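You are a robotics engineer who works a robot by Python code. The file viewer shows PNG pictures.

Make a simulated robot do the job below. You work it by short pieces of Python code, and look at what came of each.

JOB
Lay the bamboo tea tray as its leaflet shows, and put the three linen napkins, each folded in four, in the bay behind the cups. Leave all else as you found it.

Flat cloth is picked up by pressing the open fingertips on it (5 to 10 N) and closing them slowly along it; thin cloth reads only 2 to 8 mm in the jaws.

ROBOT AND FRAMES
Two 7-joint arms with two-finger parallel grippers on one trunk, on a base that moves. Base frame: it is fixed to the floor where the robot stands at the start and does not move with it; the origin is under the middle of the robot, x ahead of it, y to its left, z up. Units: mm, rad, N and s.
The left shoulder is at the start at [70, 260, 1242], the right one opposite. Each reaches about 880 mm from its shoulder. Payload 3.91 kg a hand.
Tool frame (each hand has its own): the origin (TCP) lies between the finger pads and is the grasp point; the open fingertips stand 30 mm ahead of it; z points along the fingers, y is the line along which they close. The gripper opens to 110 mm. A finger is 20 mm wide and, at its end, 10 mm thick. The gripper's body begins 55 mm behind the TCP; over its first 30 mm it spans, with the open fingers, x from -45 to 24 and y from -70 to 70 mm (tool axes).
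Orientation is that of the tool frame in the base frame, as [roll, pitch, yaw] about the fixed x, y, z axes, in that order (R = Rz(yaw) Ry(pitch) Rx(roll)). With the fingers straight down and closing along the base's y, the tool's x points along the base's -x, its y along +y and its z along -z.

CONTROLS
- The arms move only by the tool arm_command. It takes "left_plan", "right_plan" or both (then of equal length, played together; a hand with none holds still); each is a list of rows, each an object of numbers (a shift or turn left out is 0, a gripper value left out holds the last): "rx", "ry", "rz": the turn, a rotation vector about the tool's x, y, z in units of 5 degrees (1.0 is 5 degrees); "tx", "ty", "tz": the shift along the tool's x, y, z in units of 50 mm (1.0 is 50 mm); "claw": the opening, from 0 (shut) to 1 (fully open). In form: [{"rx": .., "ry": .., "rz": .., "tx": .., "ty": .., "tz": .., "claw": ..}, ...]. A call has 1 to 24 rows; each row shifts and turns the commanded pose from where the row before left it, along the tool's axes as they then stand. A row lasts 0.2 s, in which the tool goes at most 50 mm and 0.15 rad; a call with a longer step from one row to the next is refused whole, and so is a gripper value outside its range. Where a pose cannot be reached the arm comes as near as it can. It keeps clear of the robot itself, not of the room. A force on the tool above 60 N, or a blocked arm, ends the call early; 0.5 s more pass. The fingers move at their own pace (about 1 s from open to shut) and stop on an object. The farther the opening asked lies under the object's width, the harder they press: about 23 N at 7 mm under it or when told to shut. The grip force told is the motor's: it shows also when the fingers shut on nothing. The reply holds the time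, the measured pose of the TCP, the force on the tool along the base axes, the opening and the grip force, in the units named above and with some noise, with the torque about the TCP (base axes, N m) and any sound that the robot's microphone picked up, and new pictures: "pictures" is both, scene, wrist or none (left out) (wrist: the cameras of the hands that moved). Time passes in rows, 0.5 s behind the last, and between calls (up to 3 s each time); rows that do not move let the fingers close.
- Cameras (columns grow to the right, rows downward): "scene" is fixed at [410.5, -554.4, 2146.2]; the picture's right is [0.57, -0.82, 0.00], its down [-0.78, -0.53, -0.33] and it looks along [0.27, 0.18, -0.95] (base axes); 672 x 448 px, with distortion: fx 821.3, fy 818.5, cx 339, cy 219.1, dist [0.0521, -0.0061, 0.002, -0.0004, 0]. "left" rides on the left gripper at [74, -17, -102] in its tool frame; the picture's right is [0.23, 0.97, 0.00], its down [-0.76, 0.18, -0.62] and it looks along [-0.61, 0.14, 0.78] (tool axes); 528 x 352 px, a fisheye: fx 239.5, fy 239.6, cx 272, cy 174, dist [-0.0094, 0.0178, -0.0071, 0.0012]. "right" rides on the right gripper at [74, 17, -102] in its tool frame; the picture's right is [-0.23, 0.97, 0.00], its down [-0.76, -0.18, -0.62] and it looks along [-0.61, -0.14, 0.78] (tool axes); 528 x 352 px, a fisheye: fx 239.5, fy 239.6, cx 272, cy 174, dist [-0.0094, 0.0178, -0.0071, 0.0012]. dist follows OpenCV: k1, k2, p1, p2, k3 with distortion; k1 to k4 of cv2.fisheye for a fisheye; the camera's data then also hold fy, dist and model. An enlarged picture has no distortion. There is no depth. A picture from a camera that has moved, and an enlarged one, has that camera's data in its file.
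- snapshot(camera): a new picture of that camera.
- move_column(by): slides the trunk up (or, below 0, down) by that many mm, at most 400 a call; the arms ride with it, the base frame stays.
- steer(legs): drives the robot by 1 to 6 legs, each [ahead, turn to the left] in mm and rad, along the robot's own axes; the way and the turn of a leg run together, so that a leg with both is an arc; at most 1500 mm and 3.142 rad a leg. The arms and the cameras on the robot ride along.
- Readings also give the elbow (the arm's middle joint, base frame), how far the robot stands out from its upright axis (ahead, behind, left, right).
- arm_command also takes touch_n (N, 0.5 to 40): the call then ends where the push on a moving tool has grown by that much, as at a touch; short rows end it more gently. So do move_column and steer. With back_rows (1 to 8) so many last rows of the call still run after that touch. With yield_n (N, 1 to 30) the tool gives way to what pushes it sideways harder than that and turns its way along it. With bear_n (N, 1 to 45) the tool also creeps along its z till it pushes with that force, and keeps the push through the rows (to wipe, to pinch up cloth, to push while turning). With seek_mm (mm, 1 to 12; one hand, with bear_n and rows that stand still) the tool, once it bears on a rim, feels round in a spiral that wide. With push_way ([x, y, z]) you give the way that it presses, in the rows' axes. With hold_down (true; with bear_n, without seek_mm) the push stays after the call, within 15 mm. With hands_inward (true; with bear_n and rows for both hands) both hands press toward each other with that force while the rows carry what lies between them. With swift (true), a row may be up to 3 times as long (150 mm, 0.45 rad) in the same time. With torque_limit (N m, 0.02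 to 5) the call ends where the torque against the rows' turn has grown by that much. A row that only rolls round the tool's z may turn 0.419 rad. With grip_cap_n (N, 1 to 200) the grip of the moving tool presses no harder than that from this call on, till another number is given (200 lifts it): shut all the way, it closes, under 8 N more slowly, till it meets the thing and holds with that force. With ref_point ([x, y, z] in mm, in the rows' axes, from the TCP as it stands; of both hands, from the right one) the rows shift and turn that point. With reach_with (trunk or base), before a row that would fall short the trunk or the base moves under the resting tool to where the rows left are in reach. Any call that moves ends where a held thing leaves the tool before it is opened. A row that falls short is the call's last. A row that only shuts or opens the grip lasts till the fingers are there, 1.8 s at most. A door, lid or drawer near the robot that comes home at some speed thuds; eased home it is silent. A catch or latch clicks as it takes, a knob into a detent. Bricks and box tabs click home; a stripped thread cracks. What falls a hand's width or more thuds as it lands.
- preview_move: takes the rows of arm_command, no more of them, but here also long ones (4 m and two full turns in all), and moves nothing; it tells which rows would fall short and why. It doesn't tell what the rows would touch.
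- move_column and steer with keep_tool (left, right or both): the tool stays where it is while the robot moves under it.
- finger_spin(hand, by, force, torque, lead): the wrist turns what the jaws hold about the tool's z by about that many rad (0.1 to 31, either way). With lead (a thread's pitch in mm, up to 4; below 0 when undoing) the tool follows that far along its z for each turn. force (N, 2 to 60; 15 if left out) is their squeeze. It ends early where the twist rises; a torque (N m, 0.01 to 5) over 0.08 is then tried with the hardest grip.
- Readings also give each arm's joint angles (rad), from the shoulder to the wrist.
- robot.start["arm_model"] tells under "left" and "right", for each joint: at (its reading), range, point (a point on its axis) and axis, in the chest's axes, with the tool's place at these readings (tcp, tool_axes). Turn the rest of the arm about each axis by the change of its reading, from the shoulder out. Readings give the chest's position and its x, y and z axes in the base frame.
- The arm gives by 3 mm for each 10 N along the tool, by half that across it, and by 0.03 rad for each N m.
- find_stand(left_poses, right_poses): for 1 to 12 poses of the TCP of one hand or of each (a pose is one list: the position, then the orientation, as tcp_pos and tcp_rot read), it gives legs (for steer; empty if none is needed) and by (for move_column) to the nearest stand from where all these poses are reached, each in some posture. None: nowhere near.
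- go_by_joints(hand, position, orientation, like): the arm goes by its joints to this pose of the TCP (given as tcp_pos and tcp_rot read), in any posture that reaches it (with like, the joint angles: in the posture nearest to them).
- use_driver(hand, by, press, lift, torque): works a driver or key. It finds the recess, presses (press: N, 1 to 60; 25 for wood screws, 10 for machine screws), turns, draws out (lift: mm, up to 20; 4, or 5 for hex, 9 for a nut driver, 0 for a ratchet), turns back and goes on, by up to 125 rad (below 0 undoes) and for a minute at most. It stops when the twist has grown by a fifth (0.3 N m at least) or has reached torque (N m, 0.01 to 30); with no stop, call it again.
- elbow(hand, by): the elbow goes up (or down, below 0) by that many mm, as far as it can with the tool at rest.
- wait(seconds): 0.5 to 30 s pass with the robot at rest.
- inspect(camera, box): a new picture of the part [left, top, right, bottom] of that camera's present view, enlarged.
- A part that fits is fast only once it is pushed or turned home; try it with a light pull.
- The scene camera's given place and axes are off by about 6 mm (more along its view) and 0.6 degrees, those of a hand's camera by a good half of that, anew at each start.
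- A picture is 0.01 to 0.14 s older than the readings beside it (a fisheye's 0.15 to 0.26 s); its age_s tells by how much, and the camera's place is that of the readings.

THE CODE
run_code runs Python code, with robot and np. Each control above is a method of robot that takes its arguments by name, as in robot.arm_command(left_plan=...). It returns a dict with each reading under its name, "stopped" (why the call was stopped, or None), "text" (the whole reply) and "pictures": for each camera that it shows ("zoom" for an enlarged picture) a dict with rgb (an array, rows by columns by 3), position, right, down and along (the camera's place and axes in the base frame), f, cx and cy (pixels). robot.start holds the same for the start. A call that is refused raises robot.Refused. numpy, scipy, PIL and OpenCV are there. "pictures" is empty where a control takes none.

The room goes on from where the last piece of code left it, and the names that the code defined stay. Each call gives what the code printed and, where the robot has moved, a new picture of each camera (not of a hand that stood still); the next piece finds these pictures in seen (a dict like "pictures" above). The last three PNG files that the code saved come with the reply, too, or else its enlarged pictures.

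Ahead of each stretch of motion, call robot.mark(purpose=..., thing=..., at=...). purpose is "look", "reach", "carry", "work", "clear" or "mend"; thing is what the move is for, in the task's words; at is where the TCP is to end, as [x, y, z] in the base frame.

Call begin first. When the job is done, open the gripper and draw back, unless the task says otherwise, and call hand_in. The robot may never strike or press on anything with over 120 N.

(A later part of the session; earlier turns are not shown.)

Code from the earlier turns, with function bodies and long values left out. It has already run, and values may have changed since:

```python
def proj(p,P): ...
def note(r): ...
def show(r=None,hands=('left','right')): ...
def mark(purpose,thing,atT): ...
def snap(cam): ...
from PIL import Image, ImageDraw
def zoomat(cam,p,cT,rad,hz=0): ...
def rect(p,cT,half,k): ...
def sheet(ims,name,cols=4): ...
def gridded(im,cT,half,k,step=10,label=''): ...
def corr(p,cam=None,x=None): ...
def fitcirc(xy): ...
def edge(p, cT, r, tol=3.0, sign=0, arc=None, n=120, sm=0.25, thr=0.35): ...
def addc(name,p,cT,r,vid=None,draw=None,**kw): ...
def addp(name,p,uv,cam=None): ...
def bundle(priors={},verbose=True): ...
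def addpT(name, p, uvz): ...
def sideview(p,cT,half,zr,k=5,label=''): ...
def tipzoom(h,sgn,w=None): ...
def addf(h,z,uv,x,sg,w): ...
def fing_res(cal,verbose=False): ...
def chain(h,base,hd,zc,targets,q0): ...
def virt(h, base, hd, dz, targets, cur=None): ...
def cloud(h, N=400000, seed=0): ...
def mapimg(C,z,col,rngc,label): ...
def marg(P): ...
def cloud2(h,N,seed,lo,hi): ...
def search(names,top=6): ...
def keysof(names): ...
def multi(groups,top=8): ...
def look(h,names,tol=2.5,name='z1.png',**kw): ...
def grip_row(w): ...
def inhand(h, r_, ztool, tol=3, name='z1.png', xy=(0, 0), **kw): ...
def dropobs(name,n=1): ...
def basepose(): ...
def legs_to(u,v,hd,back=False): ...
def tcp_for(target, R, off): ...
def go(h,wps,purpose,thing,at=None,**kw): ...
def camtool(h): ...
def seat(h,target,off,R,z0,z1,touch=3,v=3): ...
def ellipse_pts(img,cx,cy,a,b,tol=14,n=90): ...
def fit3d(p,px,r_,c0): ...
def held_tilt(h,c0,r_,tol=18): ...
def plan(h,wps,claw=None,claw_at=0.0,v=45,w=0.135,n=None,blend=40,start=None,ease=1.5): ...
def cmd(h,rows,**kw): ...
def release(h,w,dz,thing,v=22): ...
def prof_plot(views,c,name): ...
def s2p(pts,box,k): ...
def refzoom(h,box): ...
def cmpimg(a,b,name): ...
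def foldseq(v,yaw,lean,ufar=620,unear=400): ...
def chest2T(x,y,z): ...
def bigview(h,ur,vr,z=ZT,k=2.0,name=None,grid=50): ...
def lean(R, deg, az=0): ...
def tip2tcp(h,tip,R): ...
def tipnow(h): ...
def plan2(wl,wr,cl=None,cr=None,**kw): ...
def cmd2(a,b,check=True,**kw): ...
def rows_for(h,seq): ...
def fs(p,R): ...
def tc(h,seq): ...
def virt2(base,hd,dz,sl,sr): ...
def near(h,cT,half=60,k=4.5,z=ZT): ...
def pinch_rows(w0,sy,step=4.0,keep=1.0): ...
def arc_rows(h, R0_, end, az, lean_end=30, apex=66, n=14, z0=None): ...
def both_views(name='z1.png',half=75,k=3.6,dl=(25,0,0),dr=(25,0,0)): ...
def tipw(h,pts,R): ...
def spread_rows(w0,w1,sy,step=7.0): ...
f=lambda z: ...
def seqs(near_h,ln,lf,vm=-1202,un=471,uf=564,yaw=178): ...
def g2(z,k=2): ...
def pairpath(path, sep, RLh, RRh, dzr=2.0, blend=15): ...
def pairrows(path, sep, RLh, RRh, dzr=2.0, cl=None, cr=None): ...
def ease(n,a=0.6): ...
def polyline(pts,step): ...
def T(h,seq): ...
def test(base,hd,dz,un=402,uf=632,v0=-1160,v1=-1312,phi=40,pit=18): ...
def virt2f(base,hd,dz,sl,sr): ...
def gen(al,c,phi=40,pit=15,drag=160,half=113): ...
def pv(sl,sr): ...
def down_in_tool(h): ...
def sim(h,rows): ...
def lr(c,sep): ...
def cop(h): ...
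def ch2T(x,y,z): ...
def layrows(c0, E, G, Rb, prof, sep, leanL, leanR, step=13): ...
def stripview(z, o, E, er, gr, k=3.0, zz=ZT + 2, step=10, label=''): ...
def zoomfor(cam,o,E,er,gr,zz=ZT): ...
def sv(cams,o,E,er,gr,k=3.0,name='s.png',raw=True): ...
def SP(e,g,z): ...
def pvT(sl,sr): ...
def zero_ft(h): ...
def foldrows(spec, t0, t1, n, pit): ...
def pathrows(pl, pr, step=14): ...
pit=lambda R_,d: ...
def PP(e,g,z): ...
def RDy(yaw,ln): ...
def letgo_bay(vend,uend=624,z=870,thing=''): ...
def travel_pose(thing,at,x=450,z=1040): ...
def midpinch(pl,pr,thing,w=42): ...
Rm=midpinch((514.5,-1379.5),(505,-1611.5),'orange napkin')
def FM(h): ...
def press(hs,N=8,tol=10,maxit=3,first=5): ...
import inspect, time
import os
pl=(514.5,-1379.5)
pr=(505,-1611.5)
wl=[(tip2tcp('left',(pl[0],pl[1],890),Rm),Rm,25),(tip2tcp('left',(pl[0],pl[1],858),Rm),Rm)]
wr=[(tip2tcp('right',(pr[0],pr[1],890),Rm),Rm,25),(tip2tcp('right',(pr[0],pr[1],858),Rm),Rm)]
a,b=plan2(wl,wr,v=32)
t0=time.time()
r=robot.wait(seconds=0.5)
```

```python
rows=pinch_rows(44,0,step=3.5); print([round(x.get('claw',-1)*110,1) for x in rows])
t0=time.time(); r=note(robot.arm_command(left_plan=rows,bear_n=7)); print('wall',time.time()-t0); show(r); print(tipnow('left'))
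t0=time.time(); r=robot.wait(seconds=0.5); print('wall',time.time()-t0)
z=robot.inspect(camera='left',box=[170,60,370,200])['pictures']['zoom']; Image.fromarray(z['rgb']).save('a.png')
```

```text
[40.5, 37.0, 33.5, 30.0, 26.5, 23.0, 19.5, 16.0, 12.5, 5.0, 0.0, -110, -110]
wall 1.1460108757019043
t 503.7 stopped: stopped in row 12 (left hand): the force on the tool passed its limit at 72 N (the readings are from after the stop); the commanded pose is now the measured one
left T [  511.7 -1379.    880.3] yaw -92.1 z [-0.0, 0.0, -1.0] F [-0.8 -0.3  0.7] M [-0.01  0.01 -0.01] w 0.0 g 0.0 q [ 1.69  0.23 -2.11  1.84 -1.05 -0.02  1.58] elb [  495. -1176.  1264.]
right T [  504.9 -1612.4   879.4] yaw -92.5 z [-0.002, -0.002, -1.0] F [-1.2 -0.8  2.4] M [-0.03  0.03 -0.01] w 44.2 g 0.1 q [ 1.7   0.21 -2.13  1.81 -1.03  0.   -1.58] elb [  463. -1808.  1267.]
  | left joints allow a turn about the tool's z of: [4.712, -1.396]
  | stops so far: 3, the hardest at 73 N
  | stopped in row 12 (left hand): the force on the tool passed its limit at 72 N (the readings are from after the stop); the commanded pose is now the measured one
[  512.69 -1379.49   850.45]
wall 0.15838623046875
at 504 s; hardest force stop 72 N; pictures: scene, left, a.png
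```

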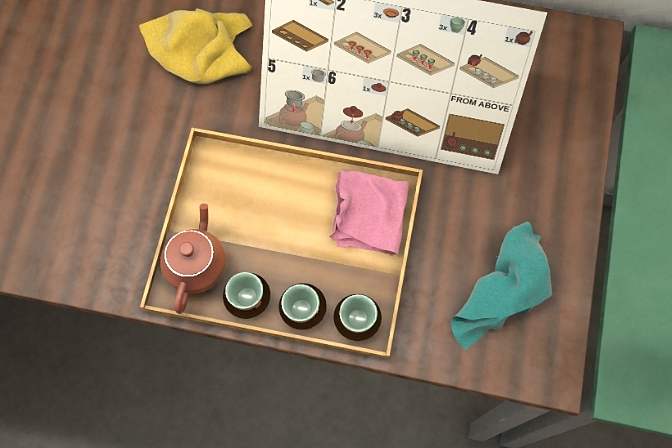

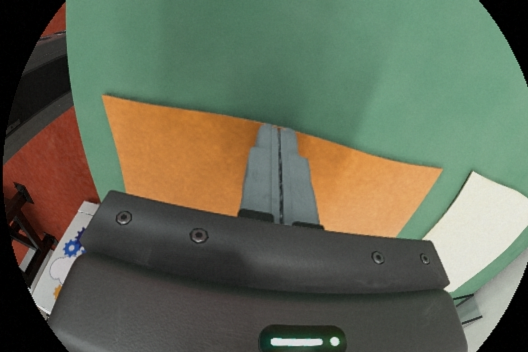

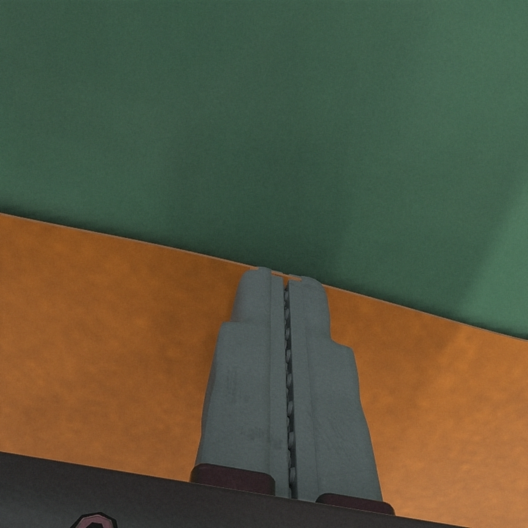

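```python
fs=sorted(os.listdir('pics'),key=lambda f:os.path.getmtime('pics/'+f)); print(len(fs)); print(fs[:40]); print(fs[-10:])
big=[(k,type(v).__name__) for k,v in globals().items() if isinstance(v,dict) and ('rgb' in v or 'pictures' in v or 'scene' in v or 'left' in v)]
print(big)
```

```text
1938
['011_zoom.png', '222_right.json', '106_zoom.png', '001_scene.png', '122_zoom.png', '1095_right.json', '786_zoom.png', '1088_left.png', '178_left.png', '909_right.json', '312_left.png', '507_left.png', '627_left.png', '1086_zoom.json', '090_zoom.json', '196_zoom.json', '050_zoom.json', '277_zoom.json', '258_zoom.png', '162_left.png', '493_left.png', '1059_zoom.json', '960_left.png', '1034_left.png', '291_scene.json', '403_right.json', '123_left.png', '1040_scene.json', '484_zoom.json', '479_scene.png', '1076_zoom.json', '391_right.json', '611_zoom.json', '624_scene.json', '229_right.json', '130_zoom.png', '083_left.json', '021_zoom.png', '741_right.png', '168_left.png']
['534_right.json', '956_left.json', '267_left.json', '131_zoom.json', '069_right.png', '729_right.json', '331_zoom.png', '031_zoom.png', '542_zoom.png', '564_zoom.json']
[('seen', 'dict'), ('s', 'dict'), ('v', 'dict'), ('r', 'dict'), ('z', 'dict'), ('P0', 'dict'), ('zl', 'dict'), ('zl2', 'dict'), ('zr', 'dict'), ('S', 'dict'), ('AM', 'dict'), ('P', 'dict'), ('L1', 'dict'), ('CAL', 'dict'), ('L0', 'dict'), ('ZCL', 'dict'), ('CT', 'dict'), ('p', 'dict'), ('x', 'dict'), ('zc', 'dict'), ('L2', 'dict'), ('cam', 'dict'), ('zz', 'dict'), ('zr_', 'dict'), ('camr', 'dict'), ('CMD', 'dict'), ('RR', 'dict'), ('zl_', 'dict'), ('ref0', 'dict'), ('ref1', 'dict'), ('ref2', 'dict'), ('zs_', 'dict'), ('ref3', 'dict'), ('zb', 'dict'), ('R0cam', 'dict'), ('LL', 'dict'), ('zk', 'dict'), ('NL', 'dict'), ('NR', 'dict'), ('zr1',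 'dict'), ('WW', 'dict'), ('z1', 'dict'), ('z2', 'dict'), ('zz2', 'dict'), ('sc', 'dict'), ('l', 'dict'), ('rr', 'dict'), ('M0', 'dict'), ('F0', 'dict'), ('spec', 'dict'), ('zs0', 'dict'), ('z3', 'dict'), ('z0', 'dict'), ('za', 'dict')]
at 504 s; pictures: none, as the robot has not moved
```

```python
import re
def lst(cam): return sorted([(int(f.split('_')[0]),f) for f in os.listdir('pics') if f.endswith('_'+cam+'.png')])
Ls=lst('left'); Rs=lst('right'); print(len(Ls),len(Rs)); print([i for i,f in Ls]); print([i for i,f in Rs])
def contact(items,name,cols=6,s=0.5):
    w,h=int(528*s),int(352*s); I=Image.new('RGB',(cols*w,((len(items)+cols-1)//cols)*h)); d=ImageDraw.Draw(I)
    for k,(i,f) in enumerate(items):
        I.paste(Image.open('pics/'+f).convert('RGB').resize((w,h),Image.LANCZOS),((k%cols)*w,(k//cols)*h)); d.text(((k%cols)*w+2,(k//cols)*h+2),f,fill=(255,255,0))
    I.save(name)
contact(Ls[:96:2],'a.png'); contact(Rs[:48],'b.png')
```

```text
288 217
[0, 1, 15, 17, 18, 43, 45, 51, 52, 53, 54, 55, 56, 69, 72, 79, 82, 83, 86, 87, 89, 92, 94, 98, 99, 109, 110, 115, 119, 121, 123, 125, 129, 132, 135, 139, 141, 143, 144, 146, 148, 150, 154, 157, 158, 162, 166, 168, 170, 171, 176, 178, 180, 182, 183, 185, 187, 195, 198, 201, 205, 207, 208, 214, 222, 226, 229, 234, 238, 240, 241, 246, 248, 252, 254, 257, 259, 260, 262, 264, 267, 269, 272, 276, 278, 281, 283, 285, 286, 289, 291, 295, 298, 299, 303, 305, 310, 312, 316, 317, 318, 320, 324, 326, 328, 330, 332, 336, 339, 340, 343, 349, 353, 354, 356, 358, 360, 362, 364, 366, 368, 370, 376, 379, 380, 383, 385, 387, 391, 396, 397, 399, 401, 403, 406, 415, 416, 421, 430, 431, 435, 438, 440, 444, 451, 470, 475, 479, 483, 487, 489, 493, 496, 500, 503, 507, 514, 517, 521, 524, 528, 530, 534, 539, 543, 549, 552, 554, 557, 559,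 563, 565, 574, 576, 581, 585, 587, 590, 592, 595, 599, 603, 607, 612, 616, 619, 624, 627, 631, 640, 653, 670, 674, 681, 685, 689, 726, 732, 736, 739, 743, 745, 748, 750, 754, 757, 761, 765, 769, 775, 780, 783, 787, 791, 795, 799, 801, 806, 808, 816, 820, 826, 830, 834, 838, 844, 848, 850, 852, 856, 859, 863, 866, 870, 874, 876, 879, 881, 884, 888, 892, 909, 914, 916, 922, 924, 928, 932, 938, 942, 947, 951, 956, 960, 965, 969, 977, 988, 995, 1002, 1009, 1014, 1016, 1020, 1027, 1031, 1034, 1036, 1040, 1047, 1051, 1053, 1057, 1065, 1069, 1070, 1073, 1075, 1082, 1088, 1092, 1094, 1098, 1100, 1103, 1107, 1110, 1114]
[0, 1, 15, 18, 47, 49, 57, 58, 59, 60, 61, 62, 69, 72, 79, 86, 94, 98, 105, 109, 123, 125, 132, 143, 150, 157, 170, 173, 178, 182, 190, 198, 207, 214, 222, 229, 230, 240, 248, 254, 260, 264, 269, 278, 285, 289, 291, 299, 305, 312, 317, 332, 340, 349, 356, 364, 368, 370, 380, 391, 399, 403, 405, 406, 415, 421, 424, 426, 430, 433, 441, 444, 451, 470, 477, 479, 485, 487, 491, 493, 498, 500, 505, 507, 514, 519, 521, 526, 528, 532, 534, 541, 543, 549, 554, 559, 565, 574, 577, 578, 585, 592, 597, 599, 605, 607, 612, 616, 619, 624, 629, 631, 640, 653, 670, 674, 680, 681, 687, 689, 726, 729, 734, 736, 741, 743, 745, 749, 750, 754, 759, 761, 767, 769, 773, 775, 778, 780, 785, 787, 793, 795, 801, 807, 808, 818, 820, 828, 830, 836, 838, 846, 848, 850, 854, 856, 860, 863, 866, 870, 875, 876, 880, 881, 884, 890, 892, 895, 909, 916, 924, 930, 932, 940, 942, 949, 951, 958, 960, 967, 969, 975, 977, 981, 986, 988, 993, 995, 1000, 1002, 1007, 1009, 1014, 1018, 1020, 1029, 1031, 1034, 1038, 1040, 1049, 1051, 1055, 1057, 1067, 1069, 1075, 1082, 1088, 1092, 1095, 1098, 1100, 1103, 1107, 1110, 1114]
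at 504 s; pictures: a.png, b.png
```

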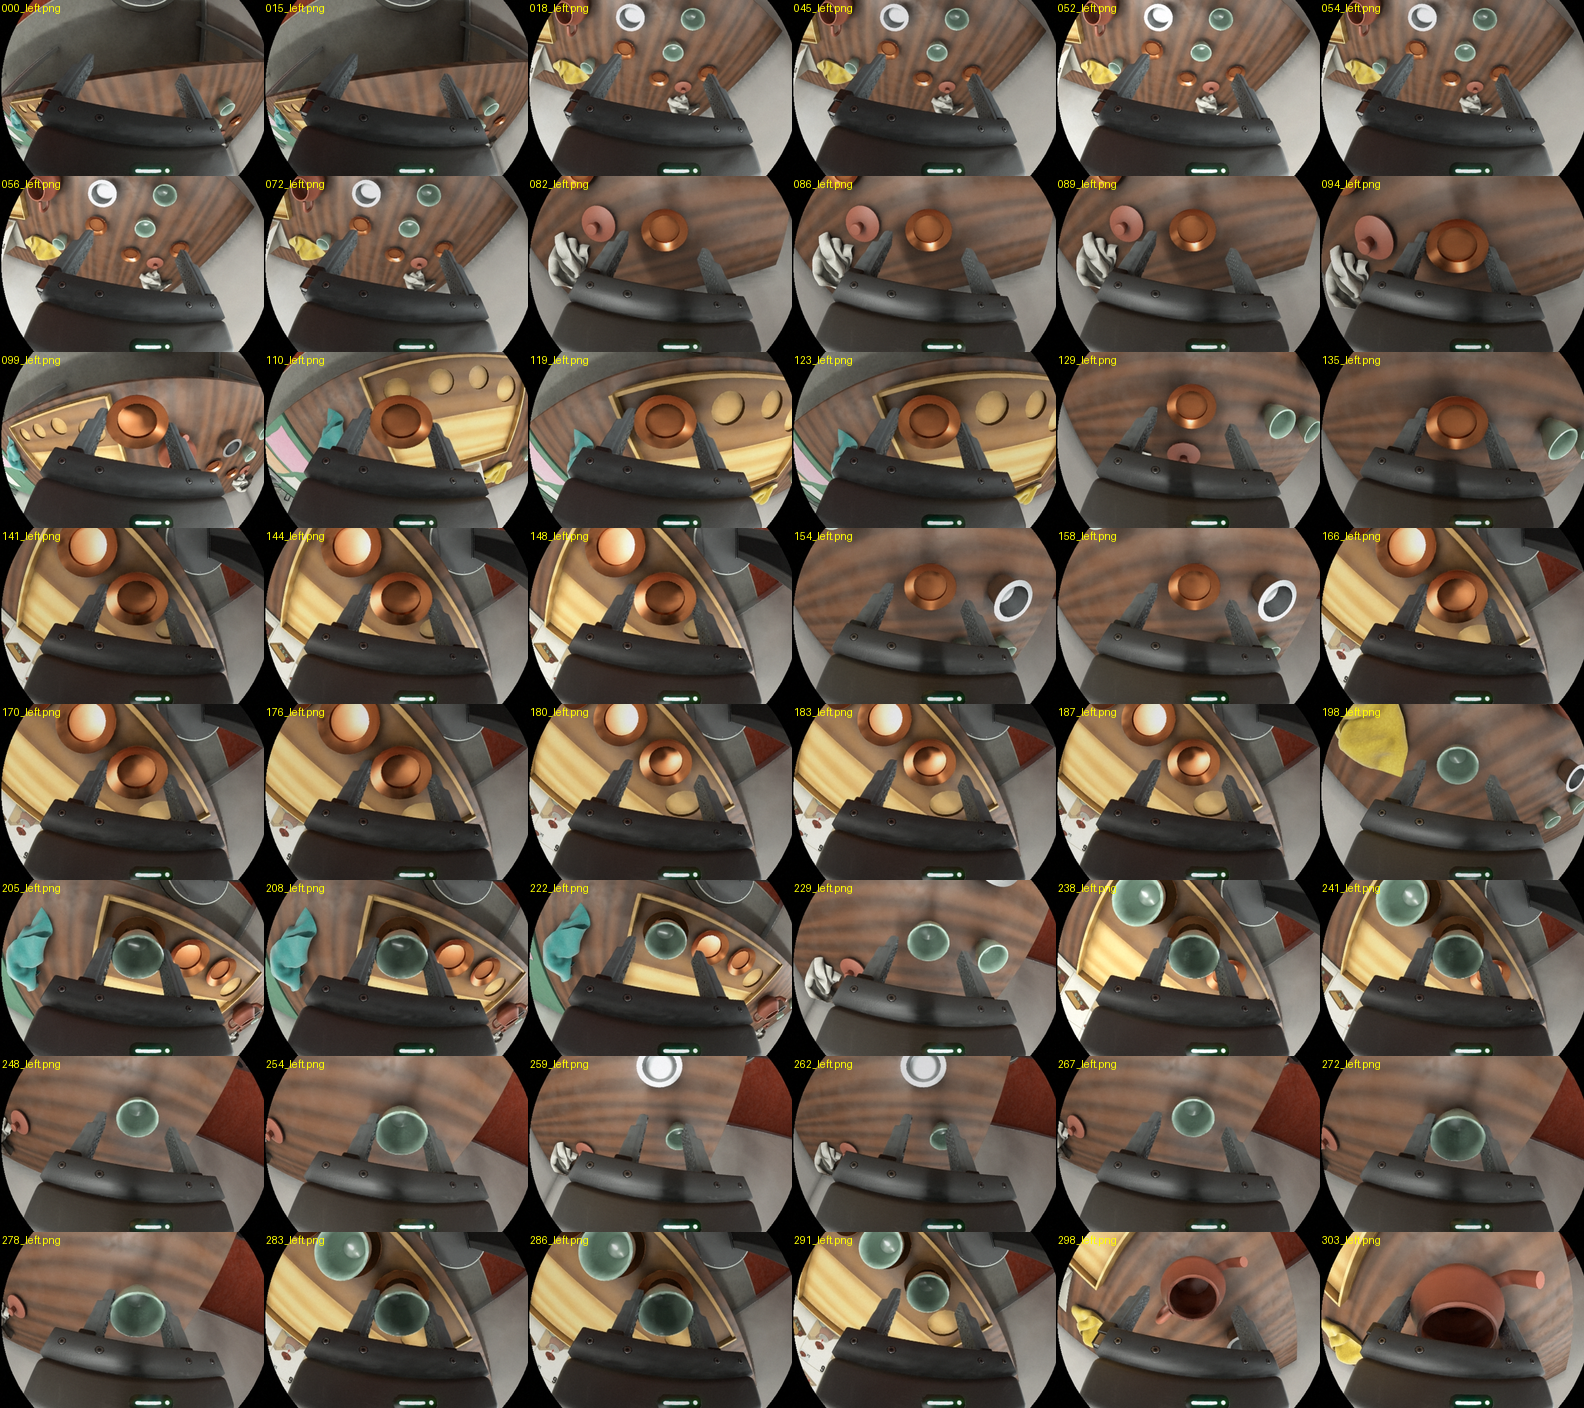

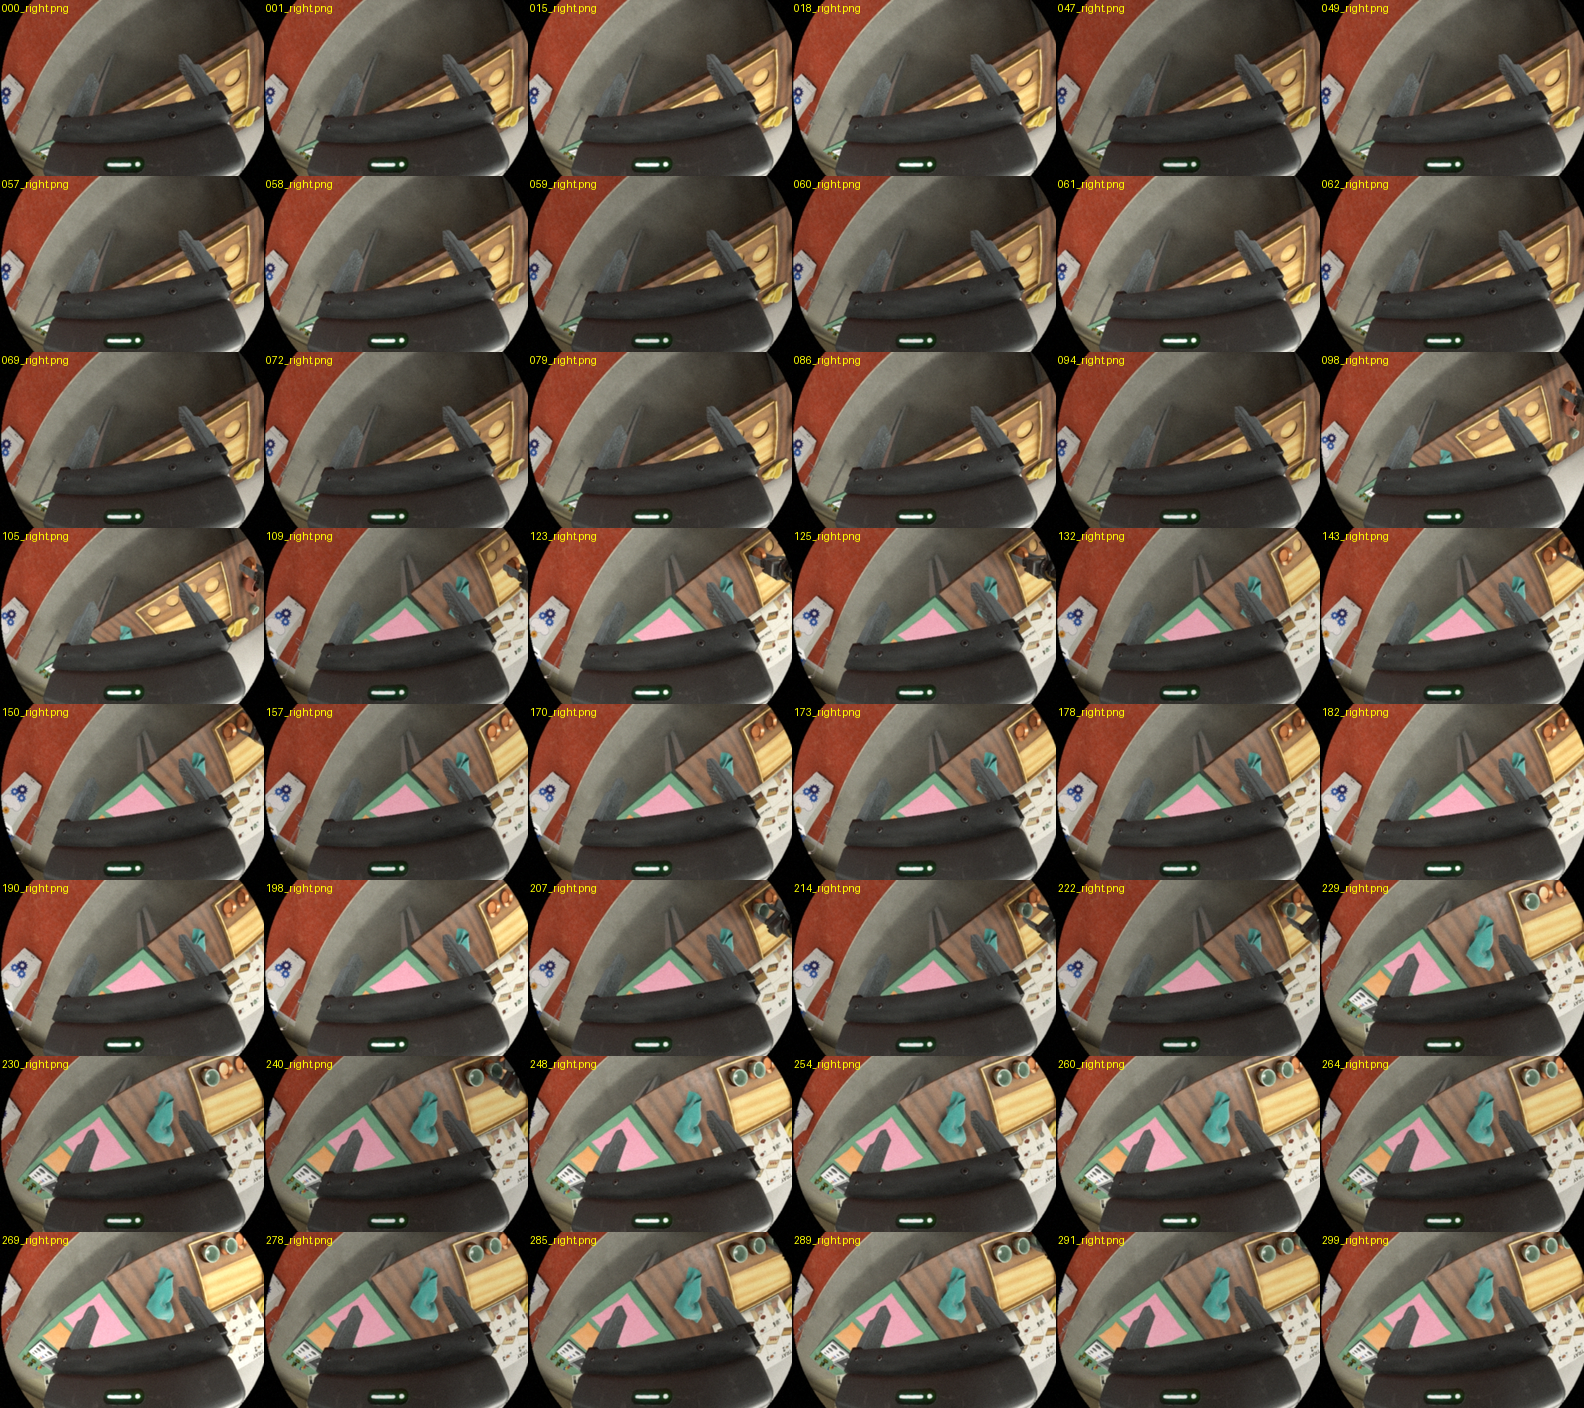

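```python
contact([x for x in Ls if 396<=x[0]<=503][:24],'a.png',cols=4,s=0.75); contact([x for x in Rs if 396<=x[0]<=503][:24],'b.png',cols=4,s=0.75)
```

```text
at 504 s; pictures: a.png, b.png
```

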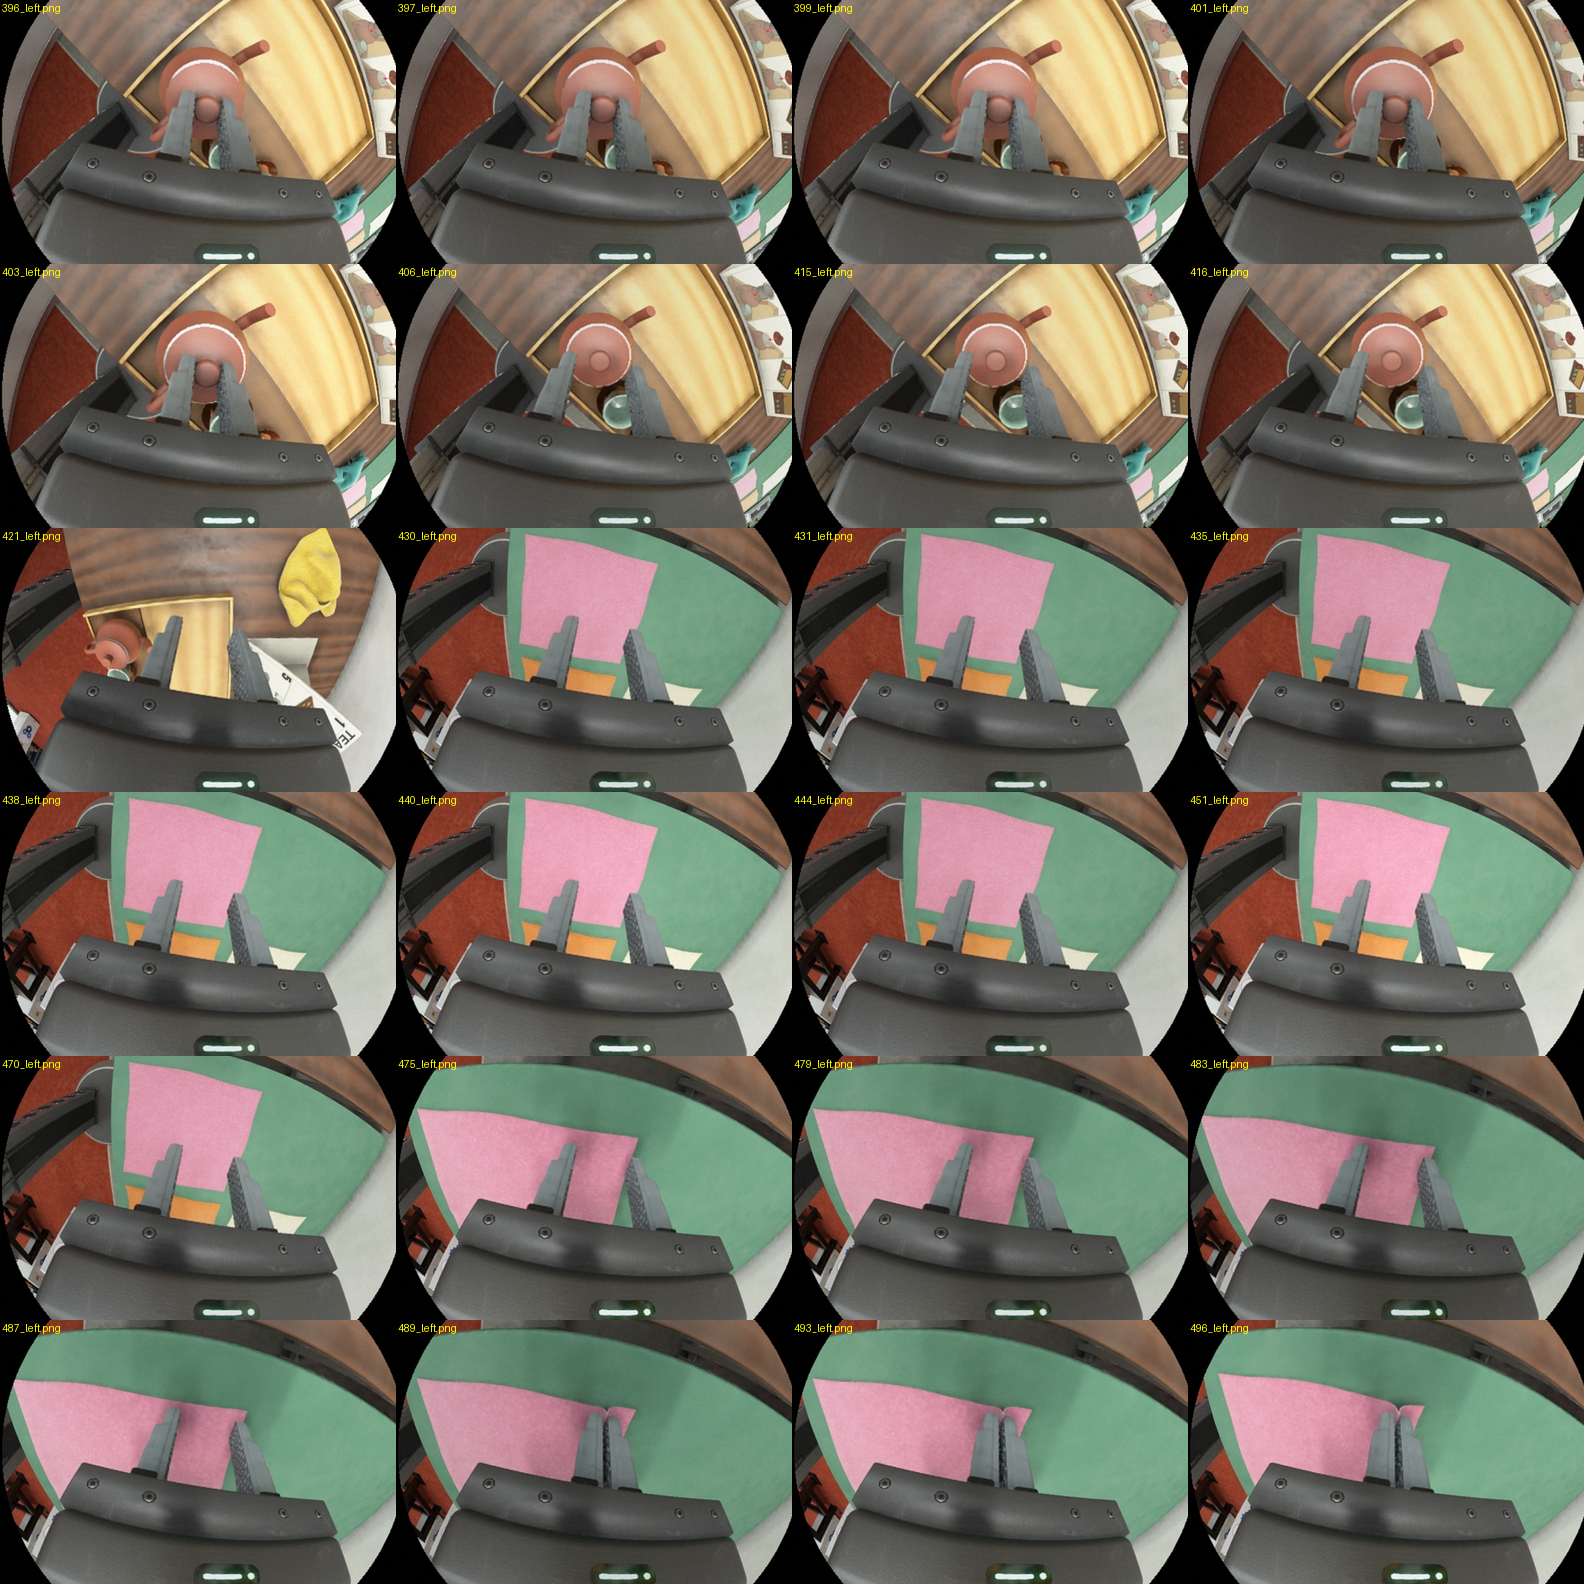

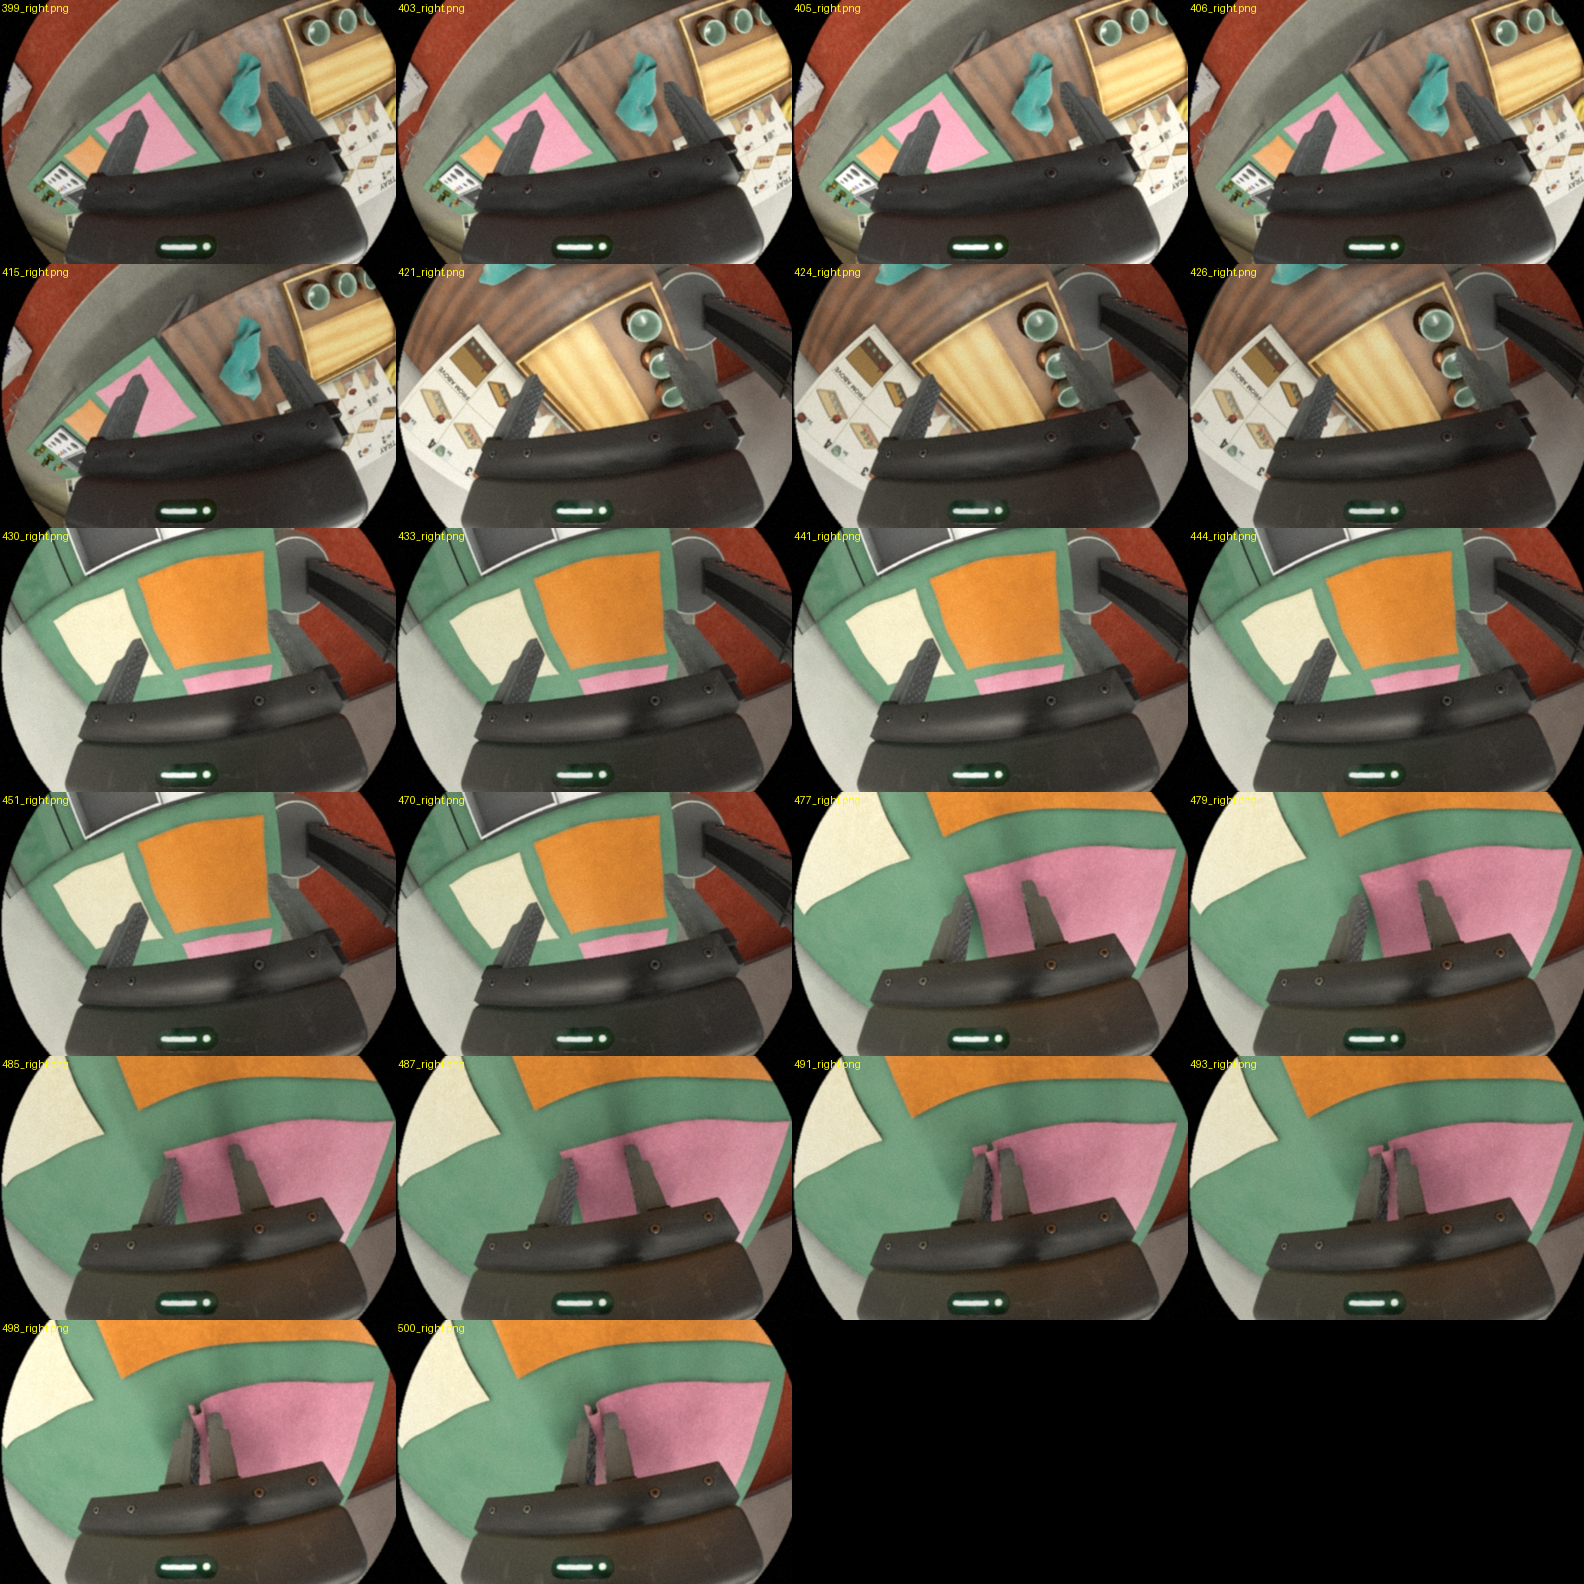

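```python
import json
contact([x for x in Rs if x[0]>=1049],'a.png',cols=4,s=0.75); contact([x for x in Ls if x[0]>=1047][:16],'b.png',cols=4,s=0.75)
print(open('pics/1103_right.json').read()[:800])
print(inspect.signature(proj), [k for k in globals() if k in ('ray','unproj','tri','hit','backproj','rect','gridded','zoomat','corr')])
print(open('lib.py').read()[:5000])
```

```text
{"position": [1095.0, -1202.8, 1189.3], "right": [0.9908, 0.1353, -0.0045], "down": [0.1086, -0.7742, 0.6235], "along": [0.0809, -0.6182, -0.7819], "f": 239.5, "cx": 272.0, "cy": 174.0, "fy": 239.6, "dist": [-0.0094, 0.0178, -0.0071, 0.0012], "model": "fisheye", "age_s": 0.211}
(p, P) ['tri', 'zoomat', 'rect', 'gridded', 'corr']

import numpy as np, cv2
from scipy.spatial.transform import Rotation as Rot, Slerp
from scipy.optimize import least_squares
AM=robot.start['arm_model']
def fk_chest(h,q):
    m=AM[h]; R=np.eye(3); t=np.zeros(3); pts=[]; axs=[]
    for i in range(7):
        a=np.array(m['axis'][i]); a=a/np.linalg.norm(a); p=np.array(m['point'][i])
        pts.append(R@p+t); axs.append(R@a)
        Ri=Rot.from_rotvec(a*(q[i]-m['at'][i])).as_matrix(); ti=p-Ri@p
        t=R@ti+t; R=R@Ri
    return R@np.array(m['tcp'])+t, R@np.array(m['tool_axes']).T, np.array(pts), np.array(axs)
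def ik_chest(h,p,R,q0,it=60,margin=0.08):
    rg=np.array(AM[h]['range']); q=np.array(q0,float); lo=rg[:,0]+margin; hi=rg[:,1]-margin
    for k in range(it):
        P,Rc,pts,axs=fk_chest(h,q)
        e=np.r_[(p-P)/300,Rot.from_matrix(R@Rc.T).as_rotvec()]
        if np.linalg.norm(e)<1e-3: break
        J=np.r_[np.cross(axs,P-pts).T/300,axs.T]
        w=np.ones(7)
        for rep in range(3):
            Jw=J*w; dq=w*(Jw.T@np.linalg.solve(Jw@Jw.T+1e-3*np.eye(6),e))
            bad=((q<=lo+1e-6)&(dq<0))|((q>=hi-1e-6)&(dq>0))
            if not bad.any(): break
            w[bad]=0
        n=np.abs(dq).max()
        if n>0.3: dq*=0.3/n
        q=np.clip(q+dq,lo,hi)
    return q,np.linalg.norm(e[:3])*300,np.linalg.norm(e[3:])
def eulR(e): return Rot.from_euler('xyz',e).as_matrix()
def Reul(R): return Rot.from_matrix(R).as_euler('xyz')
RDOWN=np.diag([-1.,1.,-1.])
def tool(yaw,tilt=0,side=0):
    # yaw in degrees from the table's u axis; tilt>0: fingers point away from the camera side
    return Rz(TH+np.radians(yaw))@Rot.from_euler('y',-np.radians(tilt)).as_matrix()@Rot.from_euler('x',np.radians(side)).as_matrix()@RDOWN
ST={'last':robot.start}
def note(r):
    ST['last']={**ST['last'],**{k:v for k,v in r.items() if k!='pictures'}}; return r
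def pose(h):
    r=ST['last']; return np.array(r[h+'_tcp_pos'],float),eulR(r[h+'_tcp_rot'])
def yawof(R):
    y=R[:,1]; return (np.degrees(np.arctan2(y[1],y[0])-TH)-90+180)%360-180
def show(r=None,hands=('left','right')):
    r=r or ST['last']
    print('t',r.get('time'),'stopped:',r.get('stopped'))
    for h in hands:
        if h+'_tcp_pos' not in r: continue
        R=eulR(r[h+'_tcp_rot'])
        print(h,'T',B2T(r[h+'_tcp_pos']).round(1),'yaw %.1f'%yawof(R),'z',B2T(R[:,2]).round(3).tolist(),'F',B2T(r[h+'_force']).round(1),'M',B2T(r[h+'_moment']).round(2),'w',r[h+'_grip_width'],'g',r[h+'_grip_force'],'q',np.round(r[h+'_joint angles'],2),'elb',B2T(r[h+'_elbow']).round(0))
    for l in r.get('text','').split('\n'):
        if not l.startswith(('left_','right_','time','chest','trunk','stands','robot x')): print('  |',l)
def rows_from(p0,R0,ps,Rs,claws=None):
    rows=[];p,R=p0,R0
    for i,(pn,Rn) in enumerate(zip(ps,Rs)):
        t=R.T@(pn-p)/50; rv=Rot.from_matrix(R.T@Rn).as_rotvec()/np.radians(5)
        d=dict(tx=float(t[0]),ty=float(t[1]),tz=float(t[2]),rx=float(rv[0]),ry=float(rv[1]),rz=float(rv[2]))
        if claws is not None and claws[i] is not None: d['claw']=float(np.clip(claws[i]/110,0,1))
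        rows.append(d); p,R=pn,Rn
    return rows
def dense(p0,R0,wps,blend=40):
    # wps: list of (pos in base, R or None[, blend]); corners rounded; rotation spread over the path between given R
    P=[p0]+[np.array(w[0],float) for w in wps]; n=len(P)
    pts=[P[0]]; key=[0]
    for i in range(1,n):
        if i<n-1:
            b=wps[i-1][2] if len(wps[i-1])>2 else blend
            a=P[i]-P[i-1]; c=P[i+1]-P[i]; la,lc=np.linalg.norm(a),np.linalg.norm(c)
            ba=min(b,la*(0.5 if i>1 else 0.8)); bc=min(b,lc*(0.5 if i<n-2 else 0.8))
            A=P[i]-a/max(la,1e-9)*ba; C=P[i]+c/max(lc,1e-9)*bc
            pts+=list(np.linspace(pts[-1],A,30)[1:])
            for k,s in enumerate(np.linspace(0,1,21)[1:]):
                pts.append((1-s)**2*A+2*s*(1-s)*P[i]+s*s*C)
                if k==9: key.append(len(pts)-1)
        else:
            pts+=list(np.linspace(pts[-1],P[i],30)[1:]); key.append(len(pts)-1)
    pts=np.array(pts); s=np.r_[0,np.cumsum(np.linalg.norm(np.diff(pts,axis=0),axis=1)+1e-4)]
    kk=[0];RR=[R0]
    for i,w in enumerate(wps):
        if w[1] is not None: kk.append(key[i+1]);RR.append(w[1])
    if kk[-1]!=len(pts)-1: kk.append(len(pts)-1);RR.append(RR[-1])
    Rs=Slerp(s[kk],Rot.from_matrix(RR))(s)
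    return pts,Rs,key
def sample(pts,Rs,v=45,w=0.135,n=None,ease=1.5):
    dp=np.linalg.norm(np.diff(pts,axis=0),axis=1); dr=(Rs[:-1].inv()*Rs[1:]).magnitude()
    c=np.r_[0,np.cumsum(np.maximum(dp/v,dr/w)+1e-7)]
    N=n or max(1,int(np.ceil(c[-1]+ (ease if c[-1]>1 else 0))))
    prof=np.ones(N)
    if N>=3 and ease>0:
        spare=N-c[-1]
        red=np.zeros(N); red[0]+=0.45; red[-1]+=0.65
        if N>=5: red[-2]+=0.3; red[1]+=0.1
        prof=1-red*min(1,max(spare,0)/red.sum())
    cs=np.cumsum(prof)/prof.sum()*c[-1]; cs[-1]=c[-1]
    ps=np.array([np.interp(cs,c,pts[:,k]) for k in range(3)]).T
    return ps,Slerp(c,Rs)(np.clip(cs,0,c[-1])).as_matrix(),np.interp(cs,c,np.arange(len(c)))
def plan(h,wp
at 504 s; pictures: a.png, b.png
```

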